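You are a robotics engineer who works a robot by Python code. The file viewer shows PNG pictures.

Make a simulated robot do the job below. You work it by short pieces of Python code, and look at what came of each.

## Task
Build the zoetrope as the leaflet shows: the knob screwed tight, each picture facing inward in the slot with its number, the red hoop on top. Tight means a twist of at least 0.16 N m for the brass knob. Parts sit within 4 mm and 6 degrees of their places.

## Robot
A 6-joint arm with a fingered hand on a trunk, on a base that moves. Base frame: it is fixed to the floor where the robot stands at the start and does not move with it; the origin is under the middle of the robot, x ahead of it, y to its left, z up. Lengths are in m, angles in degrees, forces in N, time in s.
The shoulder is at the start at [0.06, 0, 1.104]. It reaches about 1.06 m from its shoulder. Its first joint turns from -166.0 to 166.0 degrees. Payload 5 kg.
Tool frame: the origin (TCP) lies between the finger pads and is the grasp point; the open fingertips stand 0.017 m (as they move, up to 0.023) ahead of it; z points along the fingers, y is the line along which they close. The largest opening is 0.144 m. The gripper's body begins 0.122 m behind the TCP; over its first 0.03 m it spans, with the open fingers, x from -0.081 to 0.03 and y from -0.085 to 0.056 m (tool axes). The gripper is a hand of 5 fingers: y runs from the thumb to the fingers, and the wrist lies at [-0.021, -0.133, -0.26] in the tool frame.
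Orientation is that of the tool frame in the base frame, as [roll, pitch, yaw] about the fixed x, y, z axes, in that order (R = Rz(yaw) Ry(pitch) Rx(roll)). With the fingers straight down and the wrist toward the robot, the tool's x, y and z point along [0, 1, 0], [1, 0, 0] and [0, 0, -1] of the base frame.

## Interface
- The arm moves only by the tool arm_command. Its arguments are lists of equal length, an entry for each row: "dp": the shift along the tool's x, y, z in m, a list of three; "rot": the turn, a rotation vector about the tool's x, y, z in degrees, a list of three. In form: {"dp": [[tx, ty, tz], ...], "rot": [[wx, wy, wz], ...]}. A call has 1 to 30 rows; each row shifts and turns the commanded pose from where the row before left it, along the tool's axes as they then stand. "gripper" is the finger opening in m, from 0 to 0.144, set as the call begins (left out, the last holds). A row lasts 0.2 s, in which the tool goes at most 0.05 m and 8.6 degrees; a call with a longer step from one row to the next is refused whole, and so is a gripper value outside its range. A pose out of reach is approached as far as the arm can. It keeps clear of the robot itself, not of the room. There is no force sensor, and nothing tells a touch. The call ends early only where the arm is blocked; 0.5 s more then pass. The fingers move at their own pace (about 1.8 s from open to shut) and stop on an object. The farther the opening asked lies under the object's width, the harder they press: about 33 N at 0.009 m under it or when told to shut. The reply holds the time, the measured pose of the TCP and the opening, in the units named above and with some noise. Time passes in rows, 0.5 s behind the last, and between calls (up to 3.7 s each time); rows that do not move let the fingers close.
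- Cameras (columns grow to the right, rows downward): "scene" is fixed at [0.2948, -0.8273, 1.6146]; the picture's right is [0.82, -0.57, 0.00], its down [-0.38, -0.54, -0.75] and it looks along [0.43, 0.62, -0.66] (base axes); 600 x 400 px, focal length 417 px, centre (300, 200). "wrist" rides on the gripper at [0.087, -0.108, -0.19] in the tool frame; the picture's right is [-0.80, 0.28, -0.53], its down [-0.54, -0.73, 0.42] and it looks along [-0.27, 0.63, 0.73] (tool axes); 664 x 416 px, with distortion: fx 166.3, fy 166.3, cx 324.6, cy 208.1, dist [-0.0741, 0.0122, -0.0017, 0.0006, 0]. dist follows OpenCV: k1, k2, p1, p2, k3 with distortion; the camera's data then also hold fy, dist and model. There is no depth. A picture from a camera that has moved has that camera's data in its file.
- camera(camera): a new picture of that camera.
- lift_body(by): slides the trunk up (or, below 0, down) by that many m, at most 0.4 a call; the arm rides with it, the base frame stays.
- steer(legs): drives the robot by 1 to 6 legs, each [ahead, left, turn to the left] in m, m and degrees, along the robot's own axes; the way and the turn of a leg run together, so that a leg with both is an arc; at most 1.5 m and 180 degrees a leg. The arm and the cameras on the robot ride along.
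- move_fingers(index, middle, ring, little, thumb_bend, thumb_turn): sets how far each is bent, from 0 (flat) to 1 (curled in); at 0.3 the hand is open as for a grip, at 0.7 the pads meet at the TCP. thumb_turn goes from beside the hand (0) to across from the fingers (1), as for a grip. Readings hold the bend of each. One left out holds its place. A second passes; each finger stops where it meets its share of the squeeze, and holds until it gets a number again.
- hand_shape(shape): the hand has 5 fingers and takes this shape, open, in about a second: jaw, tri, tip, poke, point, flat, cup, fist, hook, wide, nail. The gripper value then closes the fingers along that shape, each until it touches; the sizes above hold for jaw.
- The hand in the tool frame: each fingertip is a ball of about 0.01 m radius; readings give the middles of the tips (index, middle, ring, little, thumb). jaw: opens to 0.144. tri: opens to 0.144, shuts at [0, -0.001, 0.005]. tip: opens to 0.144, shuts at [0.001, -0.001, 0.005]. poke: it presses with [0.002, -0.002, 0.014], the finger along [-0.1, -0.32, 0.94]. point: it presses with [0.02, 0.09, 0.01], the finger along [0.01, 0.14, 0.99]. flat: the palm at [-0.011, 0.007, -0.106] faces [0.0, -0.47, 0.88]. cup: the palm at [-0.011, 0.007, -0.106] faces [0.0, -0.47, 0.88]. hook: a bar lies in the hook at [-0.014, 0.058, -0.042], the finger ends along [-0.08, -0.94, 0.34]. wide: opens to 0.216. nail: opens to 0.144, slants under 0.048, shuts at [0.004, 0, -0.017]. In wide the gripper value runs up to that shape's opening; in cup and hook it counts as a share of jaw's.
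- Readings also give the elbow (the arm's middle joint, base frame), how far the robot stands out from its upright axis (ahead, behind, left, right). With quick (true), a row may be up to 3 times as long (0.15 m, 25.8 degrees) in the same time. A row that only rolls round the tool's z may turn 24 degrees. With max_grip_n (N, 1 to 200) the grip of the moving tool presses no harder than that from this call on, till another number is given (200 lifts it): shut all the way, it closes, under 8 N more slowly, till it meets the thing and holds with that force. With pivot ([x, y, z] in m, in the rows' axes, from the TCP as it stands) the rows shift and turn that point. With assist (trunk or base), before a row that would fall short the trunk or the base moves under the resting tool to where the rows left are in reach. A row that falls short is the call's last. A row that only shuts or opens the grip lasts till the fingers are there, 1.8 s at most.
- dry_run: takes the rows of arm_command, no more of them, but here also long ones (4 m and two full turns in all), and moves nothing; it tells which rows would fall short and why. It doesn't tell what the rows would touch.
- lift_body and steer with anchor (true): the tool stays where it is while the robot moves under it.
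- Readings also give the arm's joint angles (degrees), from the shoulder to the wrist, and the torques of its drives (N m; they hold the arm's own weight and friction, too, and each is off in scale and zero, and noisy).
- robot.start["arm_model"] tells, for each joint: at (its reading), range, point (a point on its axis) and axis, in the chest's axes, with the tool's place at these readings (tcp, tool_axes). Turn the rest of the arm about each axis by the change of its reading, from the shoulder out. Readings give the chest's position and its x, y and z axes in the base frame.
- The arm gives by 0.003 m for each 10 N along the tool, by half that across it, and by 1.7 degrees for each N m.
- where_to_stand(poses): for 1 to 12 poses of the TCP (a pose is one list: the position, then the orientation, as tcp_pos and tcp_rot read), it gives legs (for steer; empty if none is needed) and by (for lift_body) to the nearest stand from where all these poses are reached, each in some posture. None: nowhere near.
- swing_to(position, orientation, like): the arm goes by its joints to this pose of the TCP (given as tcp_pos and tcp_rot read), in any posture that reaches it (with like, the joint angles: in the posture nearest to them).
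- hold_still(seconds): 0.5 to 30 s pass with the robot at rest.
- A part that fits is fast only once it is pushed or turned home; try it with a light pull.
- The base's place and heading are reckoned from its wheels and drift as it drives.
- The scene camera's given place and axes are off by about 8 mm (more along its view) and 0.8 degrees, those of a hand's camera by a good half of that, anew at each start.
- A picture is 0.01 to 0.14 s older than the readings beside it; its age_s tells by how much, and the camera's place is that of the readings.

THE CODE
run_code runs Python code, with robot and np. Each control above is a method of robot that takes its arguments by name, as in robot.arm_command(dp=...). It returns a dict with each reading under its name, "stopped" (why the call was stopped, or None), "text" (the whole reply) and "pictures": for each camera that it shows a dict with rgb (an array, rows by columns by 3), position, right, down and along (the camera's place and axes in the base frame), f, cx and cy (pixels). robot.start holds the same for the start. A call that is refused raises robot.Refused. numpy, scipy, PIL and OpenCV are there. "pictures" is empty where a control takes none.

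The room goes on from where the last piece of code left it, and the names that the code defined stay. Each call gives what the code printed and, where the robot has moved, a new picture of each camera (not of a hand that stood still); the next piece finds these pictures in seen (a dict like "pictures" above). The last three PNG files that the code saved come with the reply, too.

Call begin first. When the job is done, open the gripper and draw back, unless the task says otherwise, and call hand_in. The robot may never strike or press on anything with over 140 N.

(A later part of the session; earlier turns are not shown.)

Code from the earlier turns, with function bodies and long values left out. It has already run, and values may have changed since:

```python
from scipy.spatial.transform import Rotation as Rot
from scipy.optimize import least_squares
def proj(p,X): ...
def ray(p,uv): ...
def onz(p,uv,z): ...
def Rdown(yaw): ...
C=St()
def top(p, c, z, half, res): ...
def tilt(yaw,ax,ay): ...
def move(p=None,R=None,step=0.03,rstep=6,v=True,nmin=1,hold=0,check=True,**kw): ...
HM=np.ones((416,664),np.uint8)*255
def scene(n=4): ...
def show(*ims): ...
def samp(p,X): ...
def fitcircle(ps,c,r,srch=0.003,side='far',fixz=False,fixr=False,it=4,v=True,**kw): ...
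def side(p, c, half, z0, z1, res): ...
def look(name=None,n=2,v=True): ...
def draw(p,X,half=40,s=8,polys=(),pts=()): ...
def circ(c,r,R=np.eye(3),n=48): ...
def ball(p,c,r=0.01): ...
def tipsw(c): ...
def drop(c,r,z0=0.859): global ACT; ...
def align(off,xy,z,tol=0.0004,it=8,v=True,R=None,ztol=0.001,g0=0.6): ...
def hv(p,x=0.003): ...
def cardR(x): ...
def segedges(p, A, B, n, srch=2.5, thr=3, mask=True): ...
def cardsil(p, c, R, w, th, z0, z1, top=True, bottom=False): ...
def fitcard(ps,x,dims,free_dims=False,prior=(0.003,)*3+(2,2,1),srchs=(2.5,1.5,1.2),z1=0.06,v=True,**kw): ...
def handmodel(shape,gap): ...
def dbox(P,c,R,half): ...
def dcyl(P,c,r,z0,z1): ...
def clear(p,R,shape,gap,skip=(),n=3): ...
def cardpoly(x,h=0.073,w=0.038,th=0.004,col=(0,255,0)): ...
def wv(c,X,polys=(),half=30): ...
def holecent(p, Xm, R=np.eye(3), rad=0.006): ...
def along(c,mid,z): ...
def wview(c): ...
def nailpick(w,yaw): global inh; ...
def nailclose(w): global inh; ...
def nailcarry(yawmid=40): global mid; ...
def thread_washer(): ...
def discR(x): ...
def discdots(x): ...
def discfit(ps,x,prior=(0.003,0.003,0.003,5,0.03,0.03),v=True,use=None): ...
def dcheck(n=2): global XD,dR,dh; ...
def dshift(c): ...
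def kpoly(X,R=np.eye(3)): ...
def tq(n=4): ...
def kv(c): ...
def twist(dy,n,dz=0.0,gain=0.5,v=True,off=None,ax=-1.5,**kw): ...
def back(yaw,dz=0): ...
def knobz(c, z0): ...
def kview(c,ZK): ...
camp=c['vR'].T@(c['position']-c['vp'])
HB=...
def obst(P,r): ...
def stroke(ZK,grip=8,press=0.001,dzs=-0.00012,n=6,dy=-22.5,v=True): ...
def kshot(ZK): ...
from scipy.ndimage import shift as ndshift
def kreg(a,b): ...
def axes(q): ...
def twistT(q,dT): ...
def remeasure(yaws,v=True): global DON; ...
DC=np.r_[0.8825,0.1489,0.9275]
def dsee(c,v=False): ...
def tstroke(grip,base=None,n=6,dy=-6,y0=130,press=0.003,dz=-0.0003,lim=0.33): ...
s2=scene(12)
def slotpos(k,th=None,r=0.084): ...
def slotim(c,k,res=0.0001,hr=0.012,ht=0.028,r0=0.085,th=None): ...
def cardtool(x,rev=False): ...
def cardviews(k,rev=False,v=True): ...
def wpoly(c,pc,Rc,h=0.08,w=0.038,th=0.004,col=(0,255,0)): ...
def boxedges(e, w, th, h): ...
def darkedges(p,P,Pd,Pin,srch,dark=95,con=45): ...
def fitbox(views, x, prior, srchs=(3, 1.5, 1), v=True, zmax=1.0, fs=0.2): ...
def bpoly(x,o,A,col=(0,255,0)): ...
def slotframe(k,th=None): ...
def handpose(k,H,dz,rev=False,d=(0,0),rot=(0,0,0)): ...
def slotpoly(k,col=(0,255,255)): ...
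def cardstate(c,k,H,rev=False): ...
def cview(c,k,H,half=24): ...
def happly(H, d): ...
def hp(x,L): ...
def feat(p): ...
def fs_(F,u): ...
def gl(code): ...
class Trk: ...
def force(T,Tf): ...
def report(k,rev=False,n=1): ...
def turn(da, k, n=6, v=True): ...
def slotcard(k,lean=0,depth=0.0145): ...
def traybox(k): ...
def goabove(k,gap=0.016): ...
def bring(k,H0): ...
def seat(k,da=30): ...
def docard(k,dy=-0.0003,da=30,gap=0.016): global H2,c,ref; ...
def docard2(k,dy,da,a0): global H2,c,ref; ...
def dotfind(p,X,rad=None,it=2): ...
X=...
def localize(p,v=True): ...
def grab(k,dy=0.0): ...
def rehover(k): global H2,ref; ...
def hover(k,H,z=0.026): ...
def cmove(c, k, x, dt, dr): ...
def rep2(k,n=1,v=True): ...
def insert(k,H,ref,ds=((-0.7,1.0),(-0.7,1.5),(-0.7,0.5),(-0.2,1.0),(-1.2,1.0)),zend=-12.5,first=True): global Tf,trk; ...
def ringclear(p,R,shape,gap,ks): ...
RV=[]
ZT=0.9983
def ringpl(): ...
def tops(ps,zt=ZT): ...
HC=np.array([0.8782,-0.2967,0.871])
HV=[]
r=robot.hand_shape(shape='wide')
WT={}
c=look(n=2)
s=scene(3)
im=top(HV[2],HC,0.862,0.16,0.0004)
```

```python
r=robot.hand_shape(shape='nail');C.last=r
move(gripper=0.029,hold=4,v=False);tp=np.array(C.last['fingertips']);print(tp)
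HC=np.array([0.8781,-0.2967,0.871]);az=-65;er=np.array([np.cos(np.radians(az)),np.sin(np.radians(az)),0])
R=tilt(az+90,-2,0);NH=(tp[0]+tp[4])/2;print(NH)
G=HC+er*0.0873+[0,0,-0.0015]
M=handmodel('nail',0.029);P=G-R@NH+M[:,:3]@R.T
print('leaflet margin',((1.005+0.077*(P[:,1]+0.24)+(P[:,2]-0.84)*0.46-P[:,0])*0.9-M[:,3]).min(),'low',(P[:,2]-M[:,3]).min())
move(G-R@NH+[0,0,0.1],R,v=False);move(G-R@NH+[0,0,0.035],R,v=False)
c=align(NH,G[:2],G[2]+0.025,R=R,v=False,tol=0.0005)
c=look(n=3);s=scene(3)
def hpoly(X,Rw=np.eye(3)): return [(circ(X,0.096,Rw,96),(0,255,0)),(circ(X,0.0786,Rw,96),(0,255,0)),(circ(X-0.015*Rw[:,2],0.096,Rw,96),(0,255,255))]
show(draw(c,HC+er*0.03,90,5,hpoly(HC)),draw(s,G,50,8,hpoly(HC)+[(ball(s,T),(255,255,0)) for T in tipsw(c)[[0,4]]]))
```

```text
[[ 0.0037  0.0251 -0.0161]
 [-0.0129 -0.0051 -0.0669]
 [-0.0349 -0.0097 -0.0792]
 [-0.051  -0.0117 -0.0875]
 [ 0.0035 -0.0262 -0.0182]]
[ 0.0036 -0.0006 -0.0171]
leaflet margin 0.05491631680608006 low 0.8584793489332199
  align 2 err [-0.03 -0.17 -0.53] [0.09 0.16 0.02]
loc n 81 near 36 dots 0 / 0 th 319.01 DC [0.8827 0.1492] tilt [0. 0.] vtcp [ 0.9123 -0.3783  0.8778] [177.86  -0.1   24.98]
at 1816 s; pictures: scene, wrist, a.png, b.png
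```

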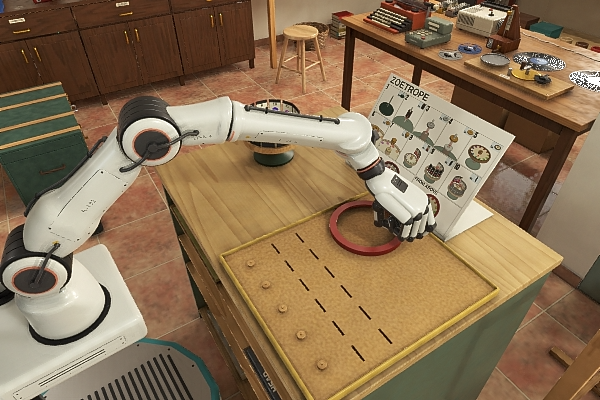

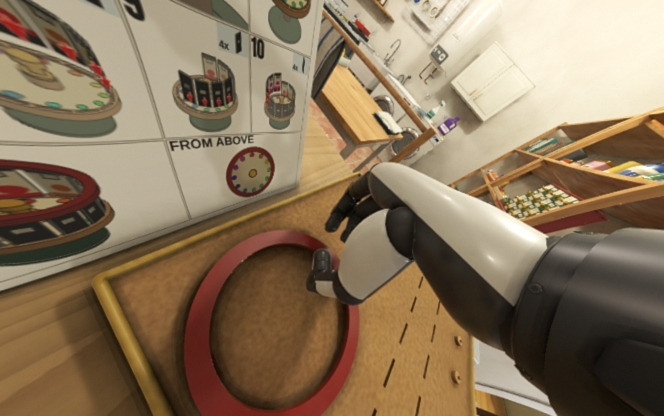

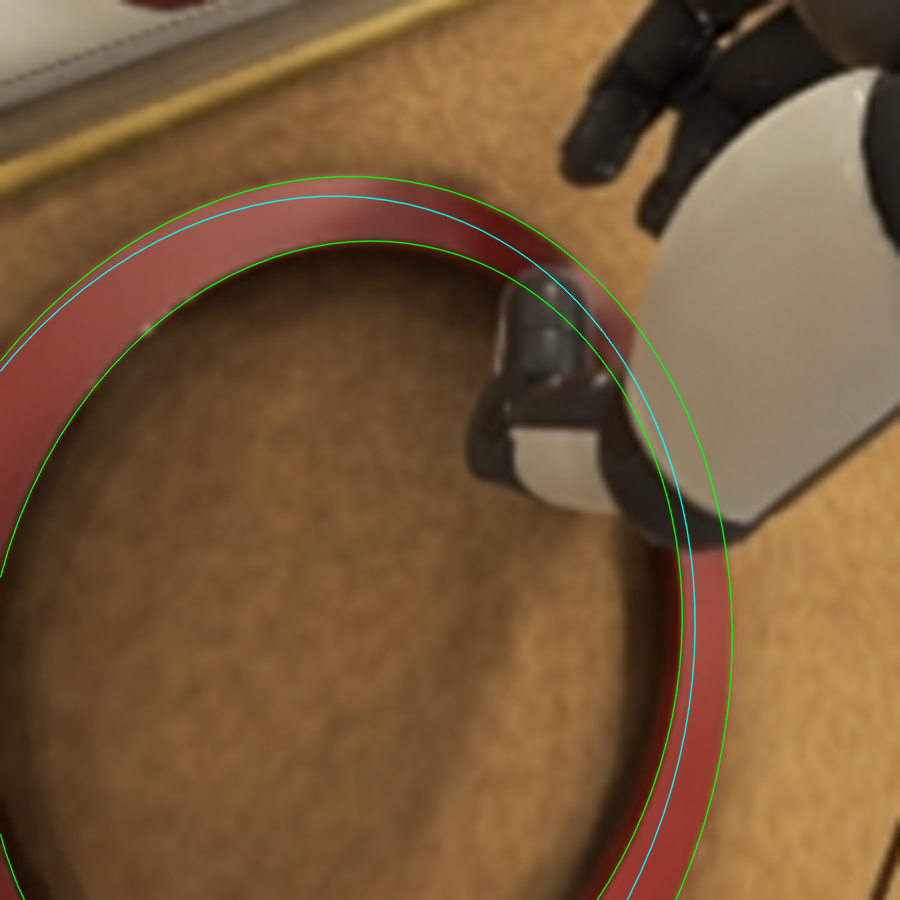

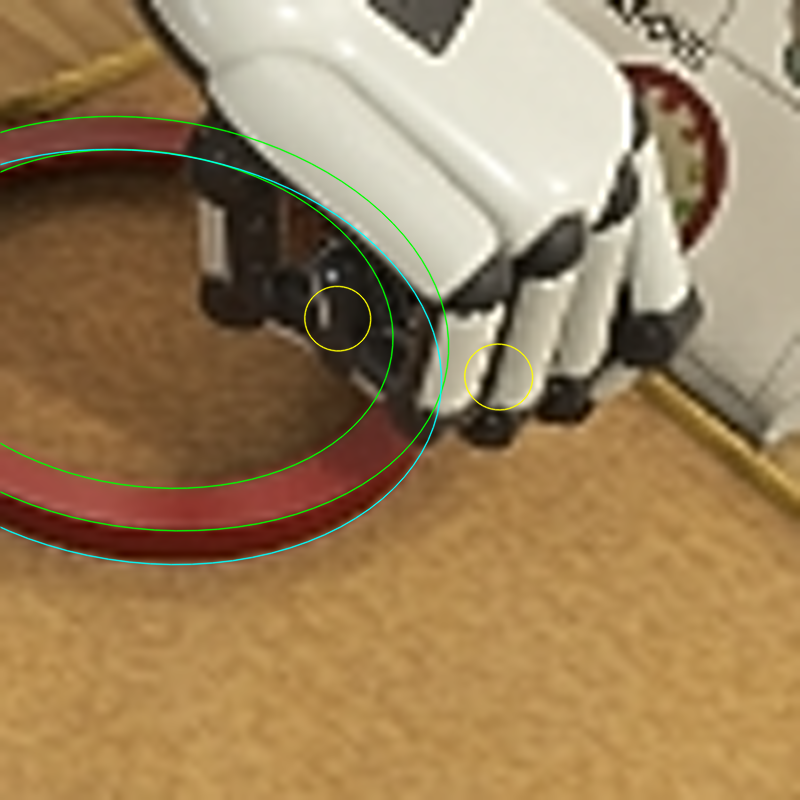

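```python
drop(HC,0.105,0.858)
move(C.p+[0,0,-0.018],v=False,step=0.006,hold=1)
c=align(NH,G[:2],0.8735,R=R,v=False,tol=0.0006,it=4);Tf=tq(2)
for i in range(8):
    P=c['vp']+c['vR']@NH
    move(C.p+np.r_[0.5*(G[:2]-P[:2]),-0.0012],v=False);c=look(n=1,v=False);P=c['vp']+c['vR']@NH;F=force(C.last['joint torques'],Tf);print(P,F.round(1))
    if P[2]<0.8686 or F[2]<-1.8: break
move(gripper=0.0,max_grip_n=12,hold=5,v=False);print(C.last['finger_gap'],C.last['fingertips'])
def rededges(p,X,Rw,r,sg,srch,na=72):
    # top-face edge of the red hoop; sg=+1 outer, -1 inner; only where that edge is the outline
    a=np.arange(na)*2*np.pi/na;dr=np.stack([np.cos(a),np.sin(a),0*a],1)@Rw.T;rs=r+sg*np.linspace(-srch-0.002,srch+0.002,61)
    v,uv=samp(p,X+dr[:,None]*rs[None,:,None]);v=v+5;red=(v[...,0]-v[...,1])/(v[...,0]+v[...,1]);o=[]
    for i in range(na):
        e=p['position']-(X+dr[i]*r)
        if sg*(e@dr[i])>-0.004: continue
        u=uv[i]
        if u[:,0].min()<4 or u[:,1].min()<4 or u[:,0].max()>p['rgb'].shape[1]-5 or u[:,1].max()>p['rgb'].shape[0]-5: continue
        fg=v[i,:6].mean(0);bg=v[i,-6:].mean(0)
        if red[i,:6].mean()<0.2 or red[i,:6].mean()-red[i,-6:].mean()<0.09: continue
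        d=bg-fg;t=((v[i]-fg)@d)/(d@d);j=np.argmax(t>0.5)
        if j<6 or j>54: continue
        o.append(u[j-1]+(u[j]-u[j-1])*(0.5-t[j-1])/(t[j]-t[j-1]))
    return np.array(o).reshape(-1,2)
def hoopfit(ps,x,srchs=(0.005,0.003,0.002),prior=(0.005,0.005,0.005,0.1,0.1),v=True):
    x=np.array(x,float);xp=x.copy()
    for srch in srchs:
        Rw=Rot.from_rotvec([x[3],x[4],0]).as_matrix();E=[]
        for p in ps:
            for r,sg in ((0.0959,1),(0.0787,-1)):
                u=rededges(p,x[:3],Rw,r,sg,srch)
                if len(u): E.append((p,ray(p,u),r))
        def f(x):
            n=Rot.from_rotvec([x[3],x[4],0]).apply([0,0,1]);o=[]
            for p,d,r in E:
                t=((x[:3]-p['position'])@n)/(d@n);P=p['position']+d*t[:,None];o.append((np.linalg.norm(P-x[:3],axis=1)-r)*p['f']/t)
            return np.r_[np.concatenate(o),(x-xp)/prior*0.25]
        s=least_squares(f,x,loss='cauchy',f_scale=0.3,x_scale=[0.001]*3+[0.02]*2);x=s.x
    if v: print('hoop',x[:3].round(4),'tilt',np.degrees(x[3:]).round(2),'n',[len(d) for p,d,r in E],'med %.2f'%np.median(abs(s.fun)))
    return x
def hR(x): return Rot.from_rotvec([x[3],x[4],0]).as_matrix()
c=look(n=3);xh=hoopfit([c],np.r_[HC,0,0]);xh=hoopfit([c,scene(3)],np.r_[HC,0,0])
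move(C.p+[0,0,0.012],v=False,step=0.003,hold=2)
c=look(n=3);s=scene(3);xh=hoopfit([c,s],np.r_[HC+[0,0,0.009],0,0],srchs=(0.008,0.005,0.003,0.002));print(C.last['fingertips'])
show(draw(c,HC+er*0.03,110,4,hpoly(xh[:3],hR(xh))),draw(s,HC,50,8,hpoly(xh[:3],hR(xh))))
```

```text
align 2 err [0.08 0.13 0.07] [0.05 0.15 0.08]
[ 0.915  -0.3758  0.8726] [ 1.  -0.3 -0.9]
[ 0.9152 -0.3755  0.8712] [ 0.9 -0.7 -0.7]
[ 0.9147 -0.3759  0.871 ] [ 0.6 -0.1 -0.2]
[ 0.915  -0.3757  0.8698] [ 0.7 -0.1 -0.6]
[ 0.9142 -0.3761  0.8687] [ 0.8 -0.6 -0.5]
[ 0.9148 -0.3759  0.8673] [ 1.1 -0.5 -1.8]
0.0109 [[0.0041, 0.0149, -0.0159], [-0.0122, -0.0059, -0.0776], [-0.0347, -0.0098, -0.0873], [-0.0507, -0.0101, -0.0961], [0.0023, -0.017, -0.0183]]
loc n 43 near 22 dots 0 / 0 th 319.01 DC [0.8827 0.1492] tilt [0. 0.] vtcp [ 0.9121 -0.3782  0.8497] [177.87  -0.08  24.95]
hoop [ 0.8773 -0.2971  0.8712] tilt [0.28 0.02] n [40, 7] med 0.09
hoop [ 0.8773 -0.2969  0.8712] tilt [ 0.18 -0.03] n [40, 7, 7, 22] med 0.12
loc n 63 near 25 dots 0 / 0 th 319.01 DC [0.8827 0.1492] tilt [0. 0.] vtcp [ 0.9125 -0.379   0.861 ] [177.83  -0.06  24.93]
hoop [ 0.878  -0.2975  0.8802] tilt [-1.29 -0.12] n [41, 4, 10, 21] med 0.12
[[0.0041, 0.0149, -0.0159], [-0.0118, -0.0025, -0.0834], [-0.0351, -0.005, -0.0931], [-0.0522, -0.0084, -0.101], [0.0023, -0.017, -0.0183]]
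at 1826 s; pictures: scene, wrist, a.png, b.png
```

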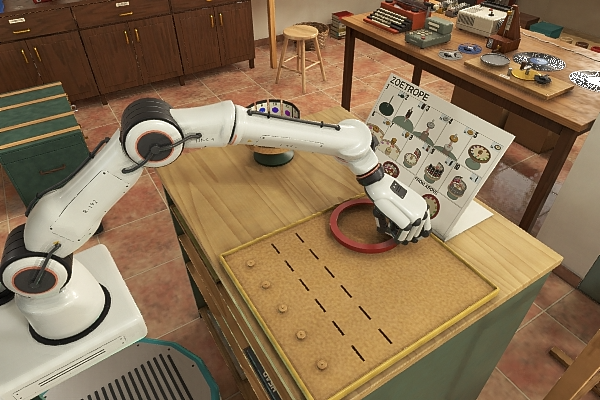

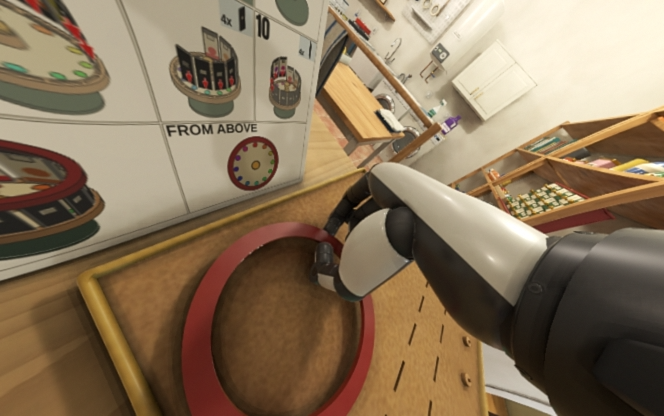

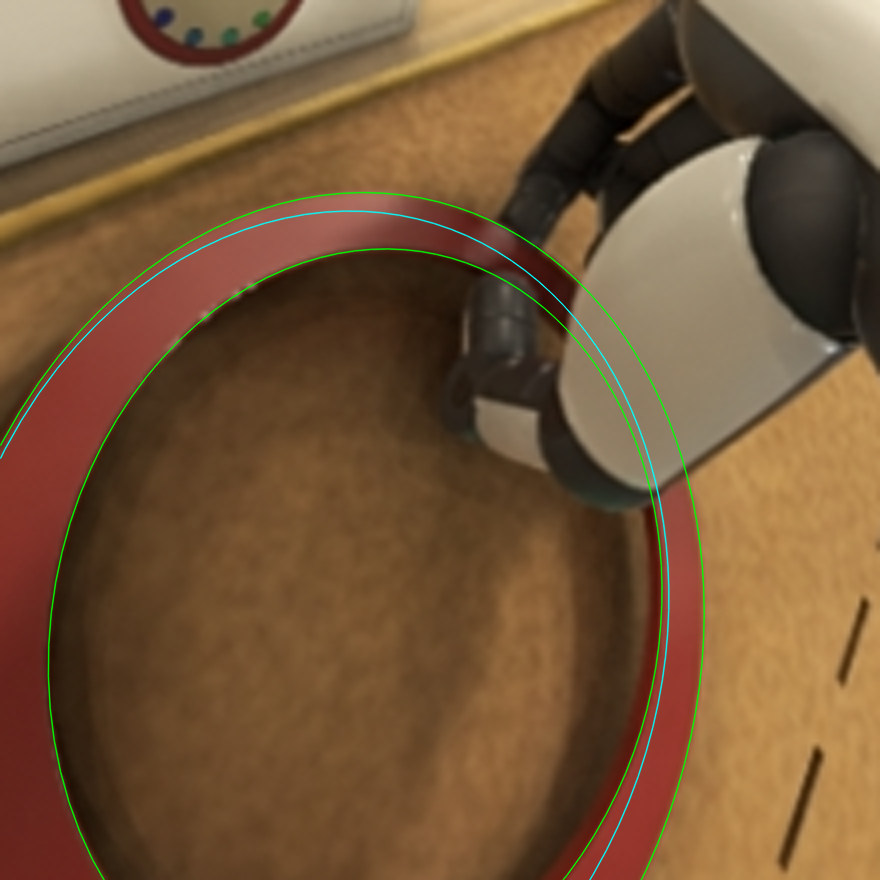

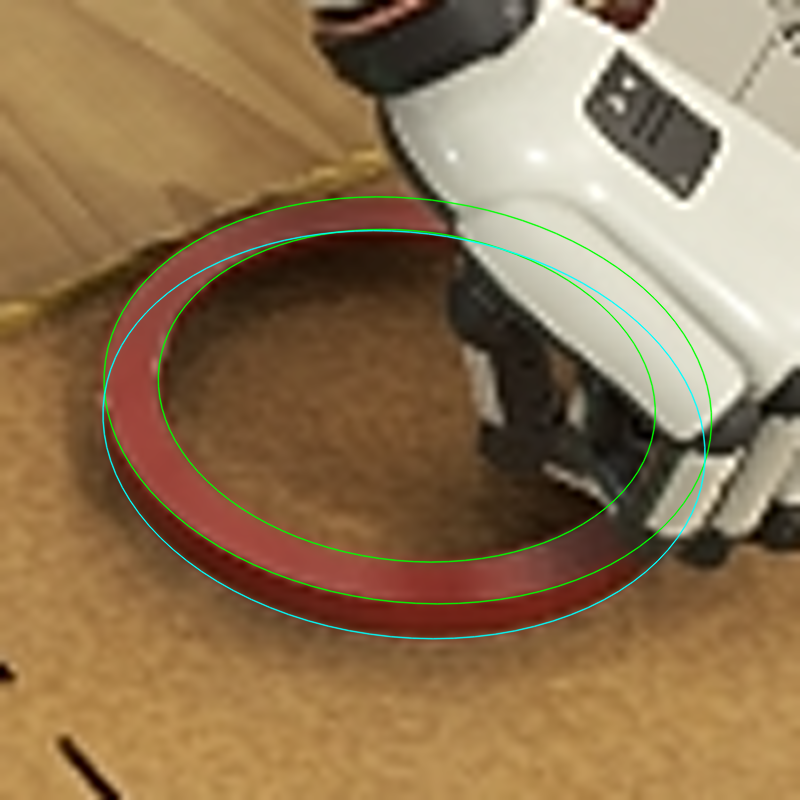

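```python
def inhand(c,x): return c['vR'].T@(x[:3]-c['vp']),c['vR'].T@hR(x)[:,2]
def hx(c,hh):
    n=c['vR']@hh[1];return np.r_[c['vp']+c['vR']@hh[0],-n[1],n[0]]
hh=inhand(c,xh);print(hh)
def hmove(X,yaw,hh,R=None,n=1,**kw):
    # hoop centre to X, level, hand at yaw
    R=Rdown(yaw);nn=R@hh[1];ax=np.cross(nn,[0,0,1.]);R=Rot.from_rotvec(ax).as_matrix()@R
    move(np.array(X)-R@hh[0],R,v=False,**kw);return R
move(C.p+[0,0,0.04],v=False,step=0.01);hmove([0.85,-0.28,1.06],25,hh,step=0.02,hold=2)
c=look(n=3);xh=hoopfit([c],hx(c,hh));hh=inhand(c,xh);print(hh)
hmove([0.80,-0.1,1.07],25,hh,step=0.02)
for y in (50,75,100,124): hmove([0.80,-0.1,1.07],y,hh,step=0.02,rstep=4)
robot.hold_still(seconds=1);c=look(n=3);s=scene(3);xh=hoopfit([c],hx(c,hh));hh=inhand(c,xh);print(hh);hoopfit([s],xh);print(C.last['fingertips'])
show(draw(c,xh[:3],110,4,hpoly(xh[:3],hR(xh))),draw(s,xh[:3],60,7,hpoly(xh[:3],hR(xh))))
```

```text
(array([ 0.0031, -0.0876, -0.0225]), array([ 0.0086,  0.0166, -0.9998]))
loc n 197 near 99 dots 0 / 0 th 319.01 DC [0.8827 0.1492] tilt [0. 0.] vtcp [ 0.8872 -0.364   1.034 ] [178.73  -0.53  24.93]
hoop [ 0.8528 -0.2831  1.0536] tilt [-0.53  0.11] n [45, 3] med 0.09
(array([ 0.0031, -0.0873, -0.0215]), array([ 0.015 ,  0.0147, -0.9998]))
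loc n 228 near 47 dots 0 / 0 th 319.01 DC [0.8827 0.1492] tilt [0. 0.] vtcp [ 0.8761 -0.0552  1.0455] [178.83  -0.77 123.89]
hoop [ 0.8023 -0.1025  1.0661] tilt [-0.46  0.1 ] n [45, 4] med 0.07
(array([ 0.0021, -0.0872, -0.0224]), array([ 0.0192,  0.0262, -0.9995]))
hoop [ 0.801  -0.1024  1.0664] tilt [ 0.15 -0.03] n [25, 28] med 0.08
[[0.0041, 0.0149, -0.0159], [-0.0118, -0.0025, -0.0834], [-0.0351, -0.005, -0.0931], [-0.0522, -0.0084, -0.101], [0.003, -0.0158, -0.0183]]
at 1841 s; pictures: scene, wrist, a.png, b.png
```

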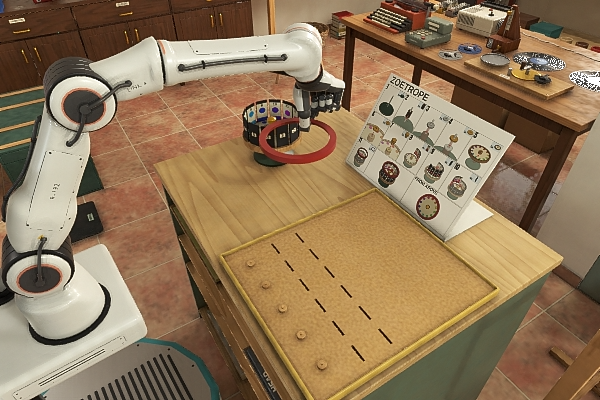

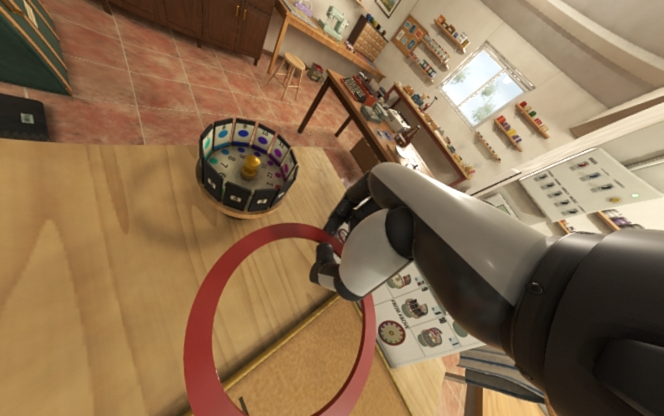

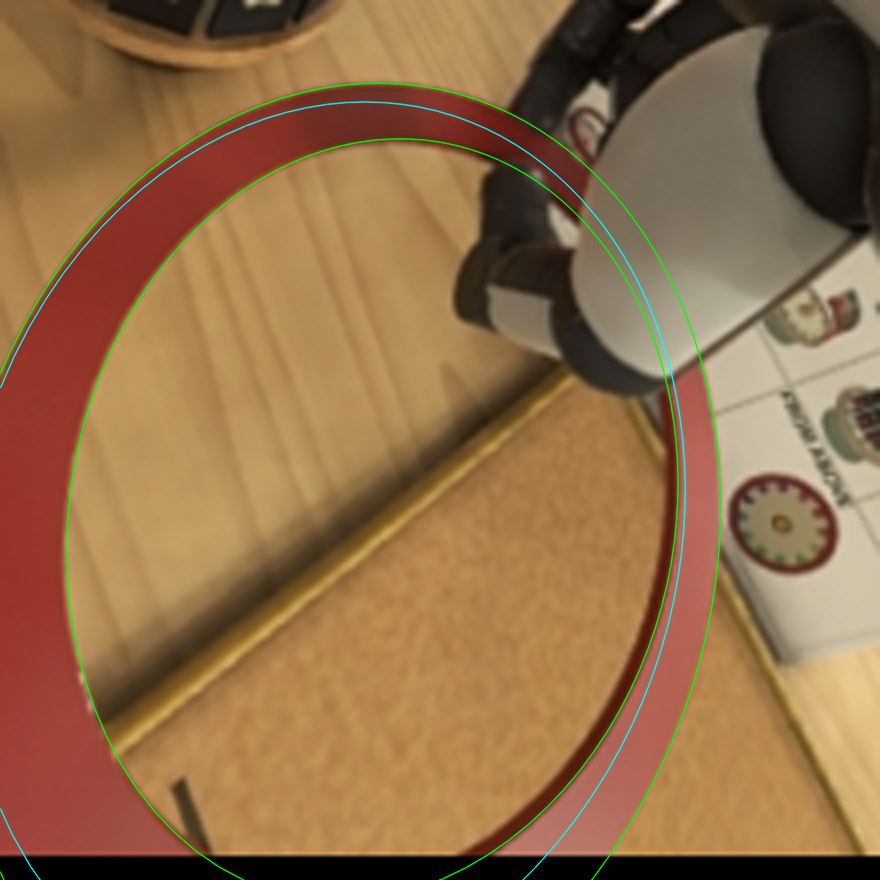

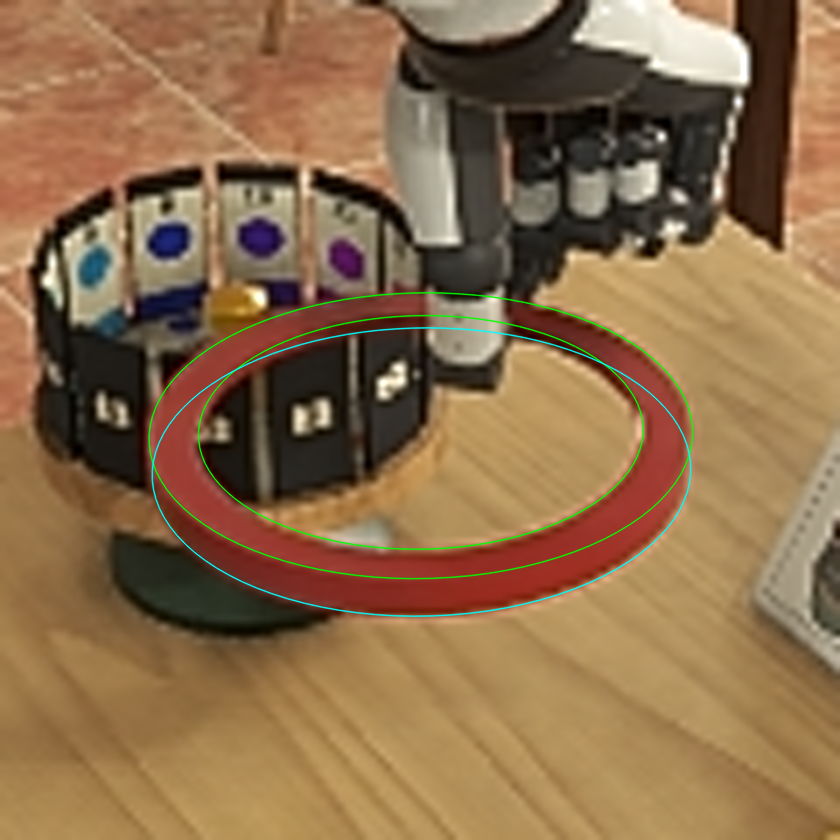

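```python
def hlook(n=2,sc=True,v=True):
    global hh,xh
    c=look(n=n,v=False);ps=[c]+([scene(2)] if sc else [])
    xh=hoopfit(ps,hx(c,hh),srchs=(0.003,0.002,0.002),v=False);hh=inhand(c,xh);c['s']=ps[-1]
    if v: print('hoop off',((xh[:2]-DC[:2])*1000).round(1),'z %.4f'%xh[2],'tilt',np.degrees(xh[3:]).round(2),'inhand',(hh[0]*1000).round(1),'dots',c['nd'],'th %.1f'%C.th,'DC',DC[:2],'dt',np.degrees(C.dt).round(2),'F',force(C.last['joint torques'],Tf).round(1))
    return c
def hstep(dz,g=0.7,gr=0.7):
    Rr=Rot.from_rotvec(-gr*np.r_[xh[3:],0]*(np.abs(xh[3:]).max()>0.004)).as_matrix();Rn=Rr@C.R
    move(C.p+C.R@hh[0]-Rn@hh[0]+np.r_[g*(DC[:2]-xh[:2]),dz],Rn,v=False,step=0.005,hold=1,check=False)
hmove(np.r_[DC[:2],1.07],124,hh,step=0.02,hold=1);Tf=tq(1)
c=hlook();hstep(1.04-xh[2],1);c=hlook();hstep(1.024-xh[2],1);c=hlook()
for i in range(5):
    hstep(1.0185-xh[2]);c=hlook()
    if np.linalg.norm(xh[:2]-DC[:2])<0.0006: break
Tf=tq(2)
print(hoopfit([c],xh),hoopfit([c['s']],xh))
show(draw(c,xh[:3],115,4,hpoly(xh[:3],hR(xh))+ringpl()),draw(c['s'],xh[:3]-[0,0,0.02],45,9,hpoly(xh[:3],hR(xh))))
```

```text
hoop off [ 1.  -0.2] z 1.0672 tilt [-0.23 -0.65] inhand [  4.4 -87.3 -23.3] dots 11 th 319.0 DC [0.8831 0.1493] dt [0.06 0.05] F [0. 0. 0.]
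hoop off [-1.3 -0.7] z 1.0396 tilt [-0.05  0.15] inhand [  4.4 -87.1 -23.6] dots 11 th 319.0 DC [0.8831 0.1491] dt [0.16 0.15] F [-0.1 -0.3  0.1]
hoop off [-0.1  0.4] z 1.0241 tilt [-0.46  0.29] inhand [  4.3 -86.9 -23.7] dots 7 th 319.0 DC [0.8832 0.1491] dt [0.17 0.01] F [0.5 0.4 0.5]
hoop off [0.9 0.1] z 1.0197 tilt [-0.3  0.3] inhand [  4.4 -86.9 -23.6] dots 8 th 319.0 DC [0.8834 0.149 ] dt [0.14 0.05] F [0.1 0.2 0.3]
hoop off [-0.1  0.5] z 1.0185 tilt [0.14 0.17] inhand [  4.3 -86.9 -23.7] dots 5 th 319.1 DC [0.8834 0.149 ] dt [0.07 0.05] F [0.3 0.4 0. ]
hoop [0.8833 0.1495 1.0183] tilt [ 0.11 -0.04] n [46] med 0.05
hoop [0.8843 0.1536 1.0162] tilt [ 0.14 -0.55] n [34, 22] med 0.14
[ 0.8833  0.1495  1.0183  0.002  -0.0007] [ 0.8843  0.1536  1.0162  0.0024 -0.0096]
at 1850 s; pictures: scene, wrist, a.png, b.png
```

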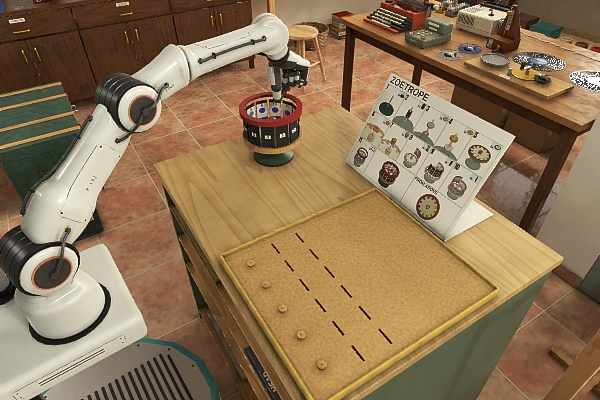

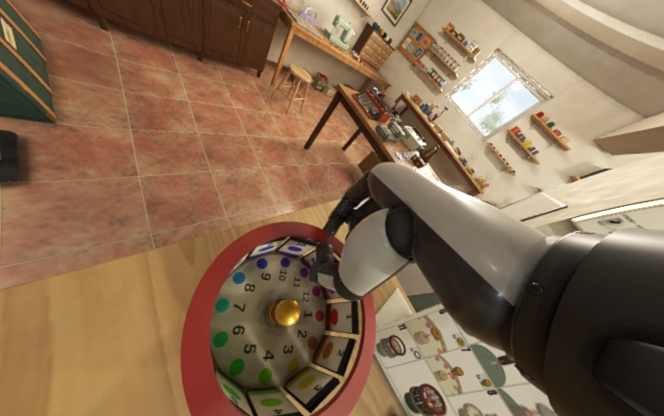

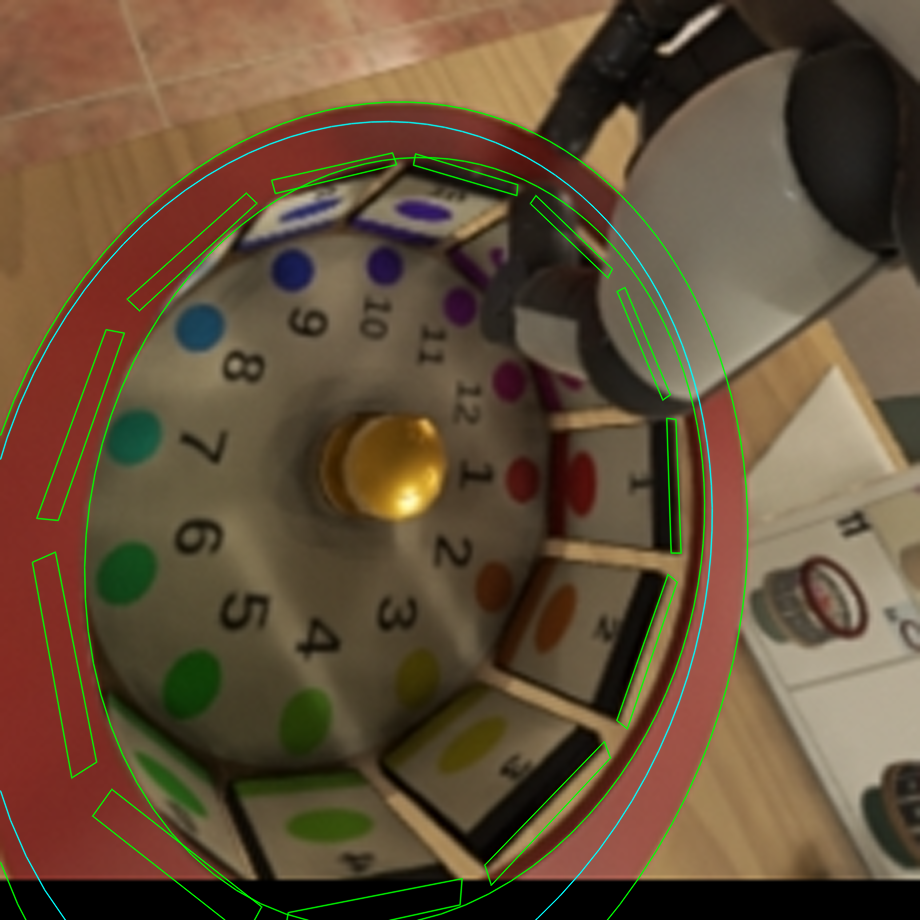

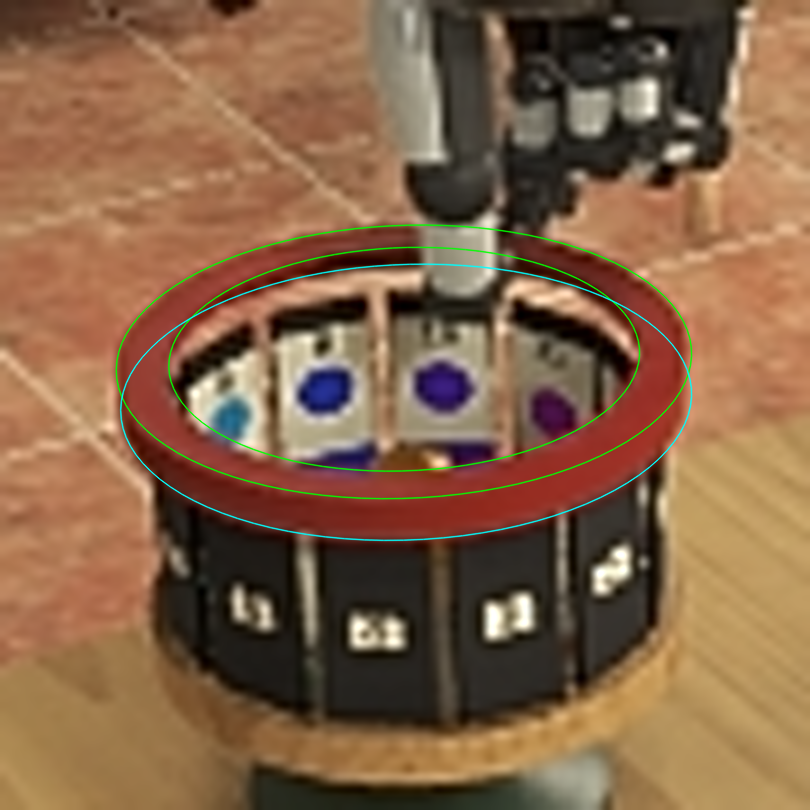

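```python
for i in range(14):
    hstep(-0.0015,g=0.5,gr=0);c=hlook()
    if force(C.last['joint torques'],Tf)[2]<-2.2 or np.abs(xh[3:]).max()>np.radians(1.3) or xh[2]<1.002: break
show(draw(c,xh[:3],115,4,hpoly(xh[:3],hR(xh))),draw(c['s'],xh[:3]-[0,0,0.02],45,9,hpoly(xh[:3],hR(xh))))
```

```text
hoop off [-0.1 -0.1] z 1.0168 tilt [0.16 0.09] inhand [  4.4 -87.  -23.7] dots 6 th 319.0 DC [0.8833 0.1491] dt [0.11 0.07] F [0.6 0.4 0.1]
hoop off [ 0.7 -0.2] z 1.0158 tilt [0.19 0.32] inhand [  4.1 -87.  -23.9] dots 6 th 319.1 DC [0.8834 0.1489] dt [0.04 0.  ] F [ 0.6  0.4 -0.1]
hoop off [ 2.1 -2.2] z 1.0147 tilt [0.25 0.54] inhand [  1.1 -86.9 -24.4] dots 11 th 319.0 DC [0.8833 0.1488] dt [0.15 0.05] F [-0.3 -0.2  0.2]
hoop off [ 2.1 -1.4] z 1.0130 tilt [0.17 0.66] inhand [  0.9 -86.8 -24.4] dots 9 th 319.0 DC [0.8834 0.1488] dt [0.16 0.02] F [ 0.8  0.5 -0.2]
hoop off [ 0.2 -0.9] z 1.0113 tilt [0.35 0.94] inhand [  1.1 -86.9 -24.7] dots 6 th 319.1 DC [0.8834 0.1488] dt [0.02 0.03] F [0.2 0.1 0.4]
hoop off [0.  0.2] z 1.0095 tilt [0.32 0.85] inhand [  1.  -86.9 -24.6] dots 10 th 319.0 DC [0.8833 0.1488] dt [0.15 0.03] F [ 0.4  0.4 -0.2]
hoop off [ 0.2 -0.1] z 1.0081 tilt [0.1  0.92] inhand [  1.  -86.7 -24.6] dots 9 th 319.0 DC [0.8832 0.1489] dt [0.09 0.03] F [ 0.7  0.7 -0.4]
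hoop off [ 0.2 -0.1] z 1.0059 tilt [0.15 0.7 ] inhand [  0.9 -86.8 -24.4] dots 6 th 319.0 DC [0.8834 0.1489] dt [0.07 0.04] F [0.4 0.3 0.1]
hoop off [-1.   1.3] z 1.0044 tilt [0.17 0.33] inhand [  2.5 -87.1 -24.4] dots 7 th 319.0 DC [0.8835 0.1488] dt [0.09 0.03] F [-0.1 -0.3 -0.8]
hoop off [-1.1  1.3] z 1.0045 tilt [-0.15  0.73] inhand [  3.  -86.9 -25.2] dots 5 th 319.0 DC [0.8835 0.1488] dt [0.02 0.14] F [-0.2 -0.3 -2. ]
hoop off [-0.5  1.1] z 1.0046 tilt [-0.41  1.31] inhand [  3.8 -86.8 -26.4] dots 11 th 318.3 DC [0.8832 0.1485] dt [-0.2   0.53] F [-0.1 -0.1 -3.5]
at 1857 s; pictures: scene, wrist, a.png, b.png
```

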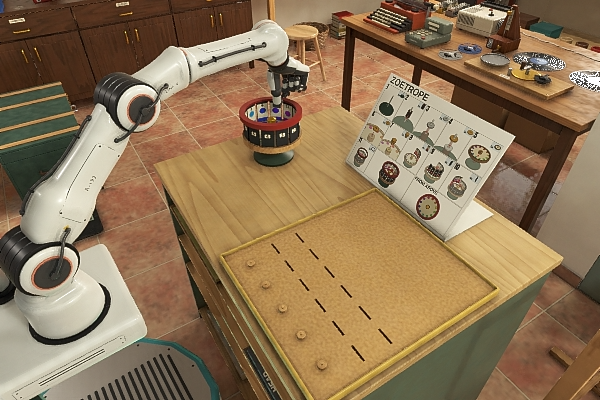

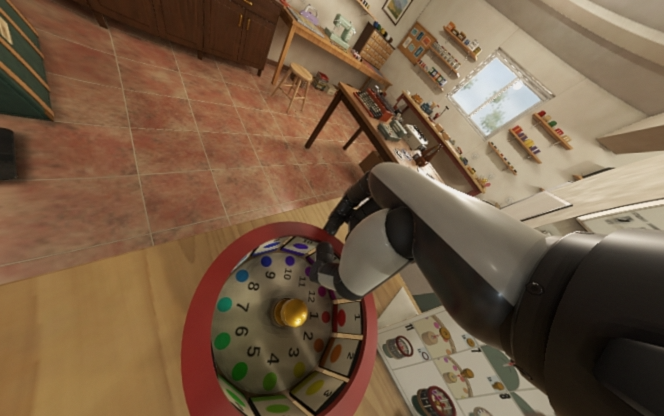

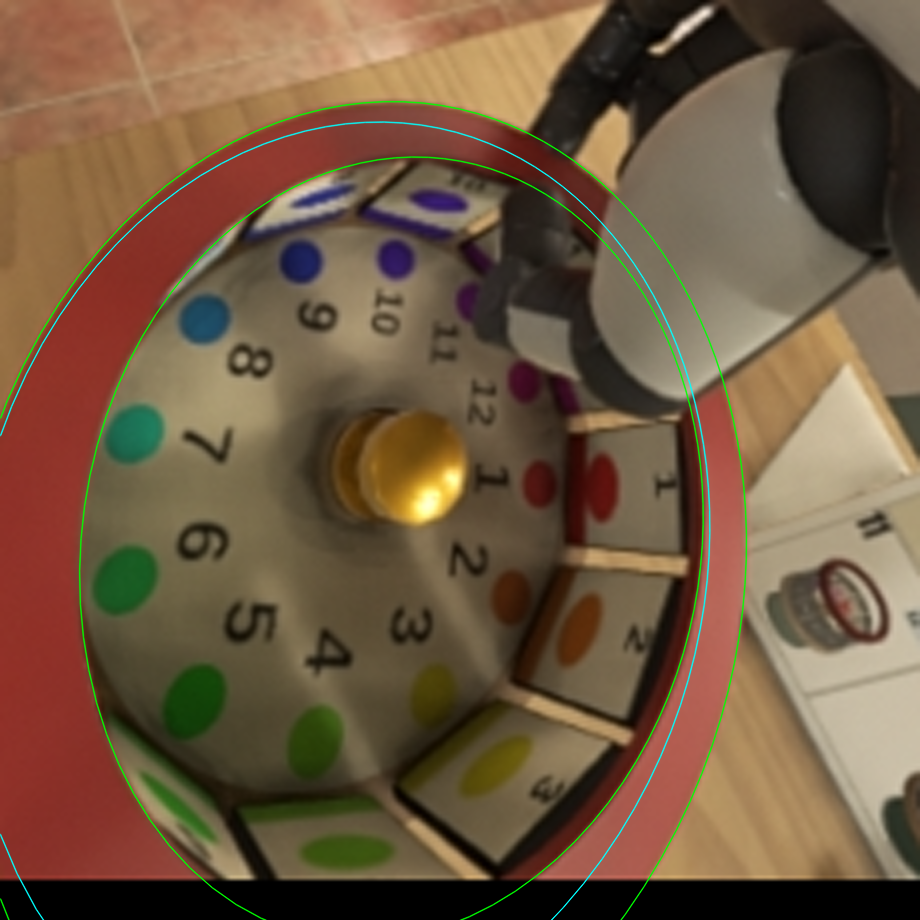

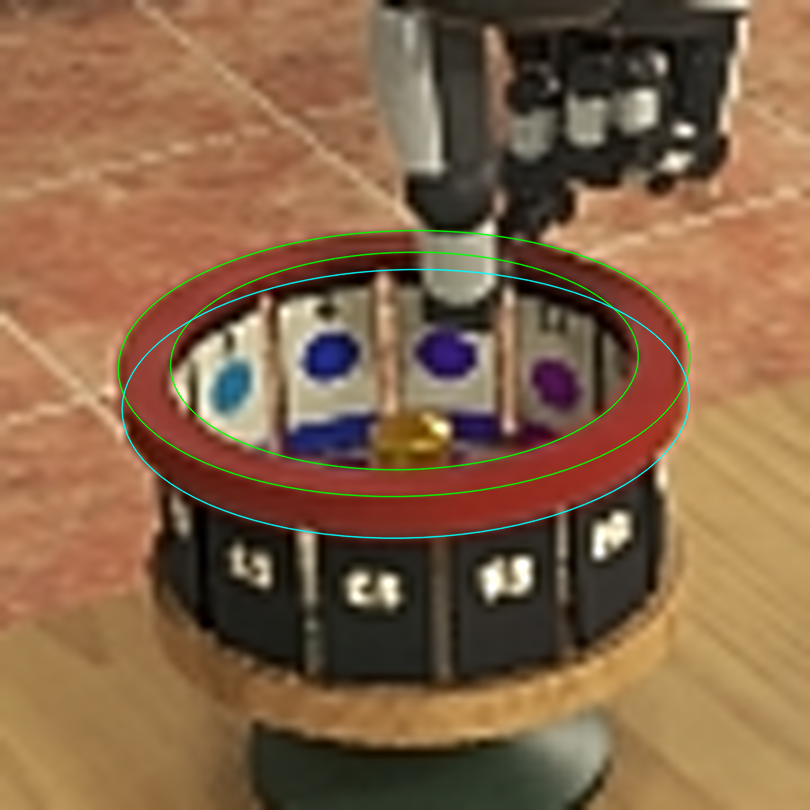

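```python
for i in range(4):
    hstep(0.001,g=0.5,gr=0);c=hlook()
    if force(C.last['joint torques'],Tf)[2]>-0.9: break
move(gripper=0.034,hold=4,v=False);print(C.last['fingertips'])
c=look(n=2);print(hoopfit([c],xh))
move(C.p+[0,0,0.03],v=False,step=0.005);move(C.p+[0,0,0.03],v=False,hold=1)
FV=[look(n=4)];s=scene(5);xh=hoopfit([FV[0],s],xh)
show(draw(FV[0],xh[:3],100,4,hpoly(xh[:3],hR(xh))),draw(s,xh[:3]-[0,0,0.06],50,8))
```

```text
hoop off [-0.4  0.3] z 1.0048 tilt [-0.44  1.81] inhand [  3.9 -86.5 -26.4] dots 8 th 318.1 DC [0.8831 0.1485] dt [-0.14  0.39] F [ 0.7  0.1 -2.3]
hoop off [0.2 0.1] z 1.0047 tilt [-0.43  1.45] inhand [  3.7 -86.5 -25.4] dots 11 th 318.0 DC [0.8831 0.1488] dt [-0.05  0.44] F [ 0.2 -0.3 -0.8]
[[0.0023, 0.0278, -0.0158], [-0.0133, -0.005, -0.067], [-0.0349, -0.0103, -0.0787], [-0.0516, -0.0124, -0.088], [0.0027, -0.0288, -0.0185]]
loc n 269 near 34 dots 6 / 6 th 318.04 DC [0.8829 0.1487] tilt [0.07 0.02] vtcp [0.9573 0.1956 0.9821] [178.08  -1.55 124.23]
hoop [0.883  0.1486 1.0041] tilt [-0.06  0.44] n [45] med 0.05
[ 0.883   0.1486  1.0041 -0.001   0.0076]
loc n 267 near 51 dots 11 / 11 th 317.97 DC [0.8828 0.1487] tilt [0.05 0.1 ] vtcp [0.9586 0.1948 1.0439] [177.96  -1.43 124.19]
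hoop [0.8827 0.1484 1.0042] tilt [0.31 0.19] n [51, 38, 29] med 0.10
at 1863 s; pictures: scene, wrist, a.png, b.png
```

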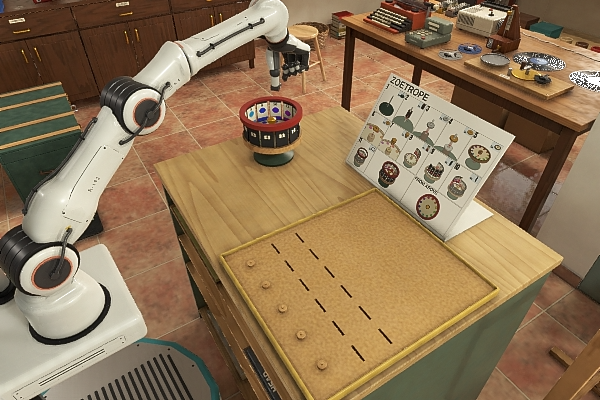

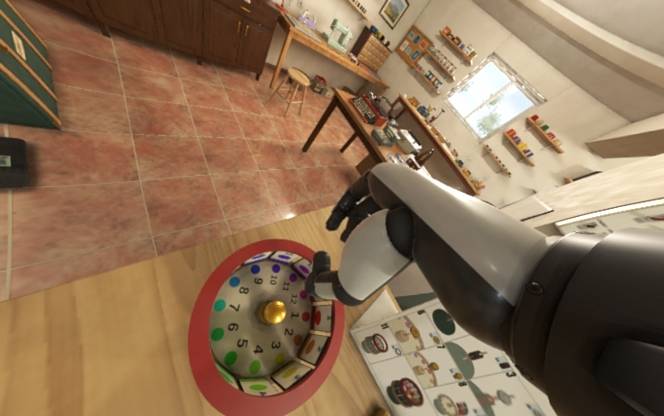

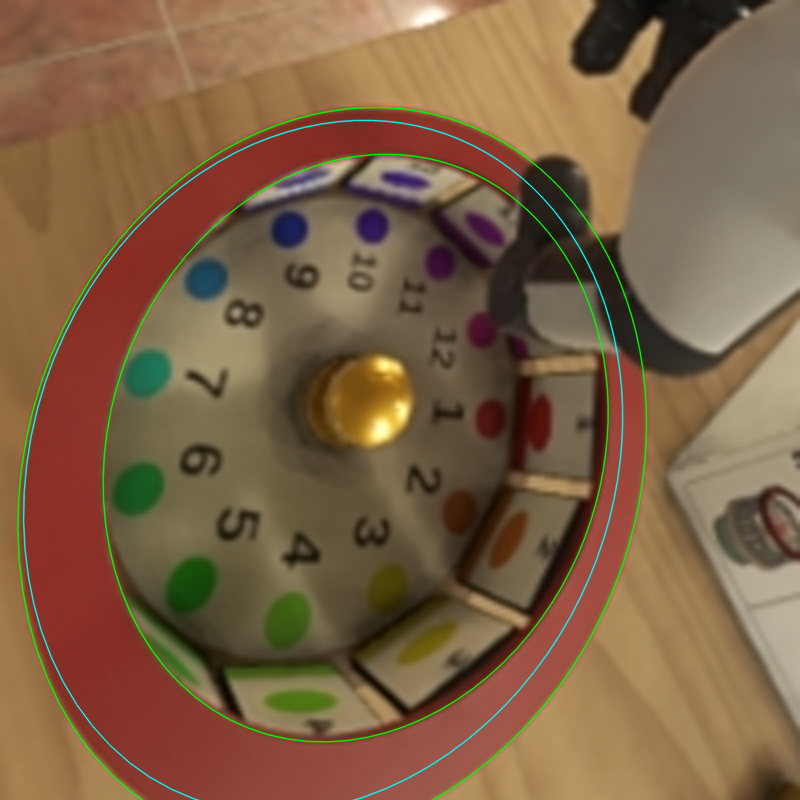

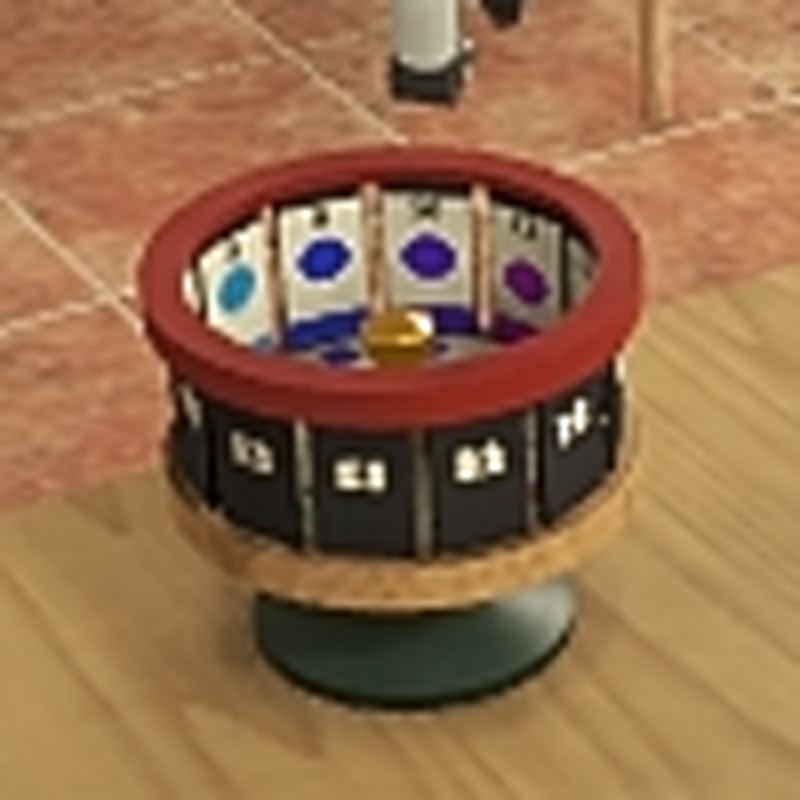

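```python
R=Rdown(30);move(C.p+[0,0,0.02],v=False);move(np.r_[DC[:2],1.26]-R@camp,R,v=False,hold=1);FV.append(look(n=4))
move([0.84,-0.03,1.10],90,v=False);move([0.80,-0.06,1.0],110,v=False,hold=1);FV.append(look(n=4))
s3=scene(12);xh=hoopfit(FV+[s3],xh);print('off',((xh[:2]-DC[:2])*1000).round(1))
print('knob',[np.round(knobz(c,0.976),4) for c in FV[:1]])
X=np.r_[DC[:2],0.975]
show(top(FV[1],DC,0.96,0.125,0.0003),np.hstack([draw(s,X,12,20) for s in (s2,s3)]),wv(FV[2],DC+[0,0,0.01],half=100))
```

```text
loc n 196 near 96 dots 11 / 11 th 317.97 DC [0.8822 0.1491] tilt [ 0.01 -0.03] vtcp [0.8651 0.0103 1.0642] [179.83  -0.8   29.89]
loc n 216 near 46 dots 0 / 0 th 317.97 DC [0.8822 0.1491] tilt [0. 0.] vtcp [ 0.8024 -0.0619  0.9958] [179.77   0.18 110.34]
hoop [0.8822 0.1487 1.004 ] tilt [0.22 0.03] n [51, 59, 20, 18, 7, 16] med 0.19
off [ 0.1 -0.4]
Traceback (most recent call last):
  File "code149", line 4, in <module>
    print('knob',[np.round(knobz(c,0.976),4) for c in FV[:1]])
                           ~~~~~^^^^^^^^^
  File "code88", line 19, in knobz
    o=np.array(out);A=np.stack([np.cos(o[:,0]-a0),np.sin(o[:,0]-a0),np.ones(len(o))],1)
                                       ~^^^^^
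IndexError: too many indices for array: array is 1-dimensional, but 2 were indexed
at 1872 s; pictures: scene, wrist
```

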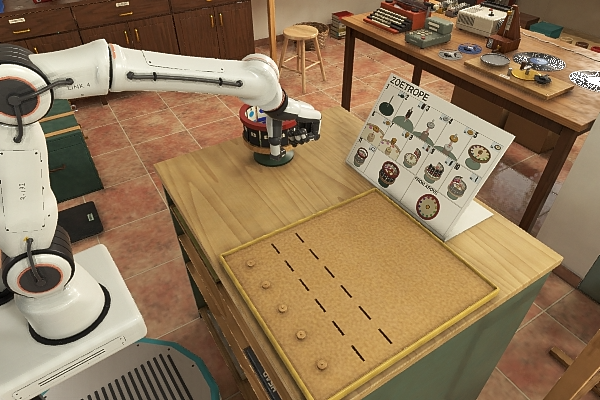

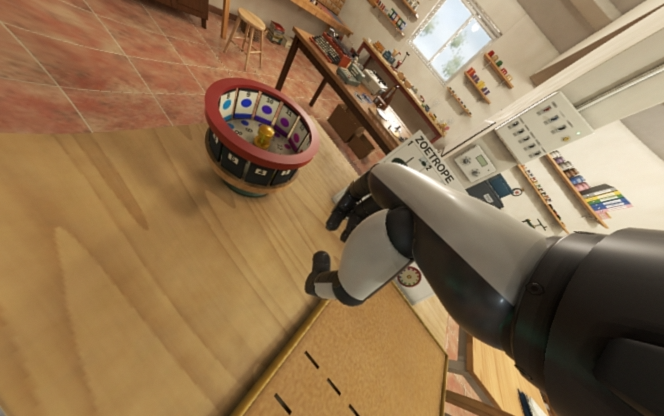

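```python
move([0.68,-0.15,1.12],90,v=False)
move([0.62,-0.30,1.15],90,v=False,gripper=0.1,hold=3)
s3=scene(12);X=np.r_[DC[:2],0.975]
u,v=np.round(proj(s2,X)[0]).astype(int)
def reg(a,b,u,v,w=3,h0=3,h1=2):
    A=a['rgb'][v-10:v+11,u-10:u+11].astype(float);B=b['rgb'][v-10:v+11,u-10:u+11].astype(float)
    f=lambda x:(np.stack([ndshift(B[...,i],(-x[0],-x[1]),order=3,mode='nearest') for i in range(3)],2)*x[2]-A)[10-h0:11+h1,10-w:11+w].ravel()
    return least_squares(f,[0.01,0.01,1],x_scale=0.1,loss='soft_l1',f_scale=10).x
print('knob shift px',reg(s2,s3,u,v,3,1,1))
ub,vb=np.round(proj(s2,np.r_[DC[:2]+0.066*np.array([-0.5,-0.86]),0.843])[0]).astype(int);print('stand foot shift px',reg(s2,s3,ub,vb,6,3,3))
show(top(FV[1],DC,0.96,0.125,0.0003),np.hstack([draw(s,X,12,20) for s in (s2,s3)]),np.hstack([wv(FV[2],DC+[0,0,0.01],half=75),draw(s3,DC+[0,0,0.01],50,6)]))
```

```text
knob shift px [ 1.1322 -5.5377  0.5887]
stand foot shift px [-0.0001  0.0148  1.0024]
at 1877 s; pictures: scene, wrist, a.png, b.png, c.png
```

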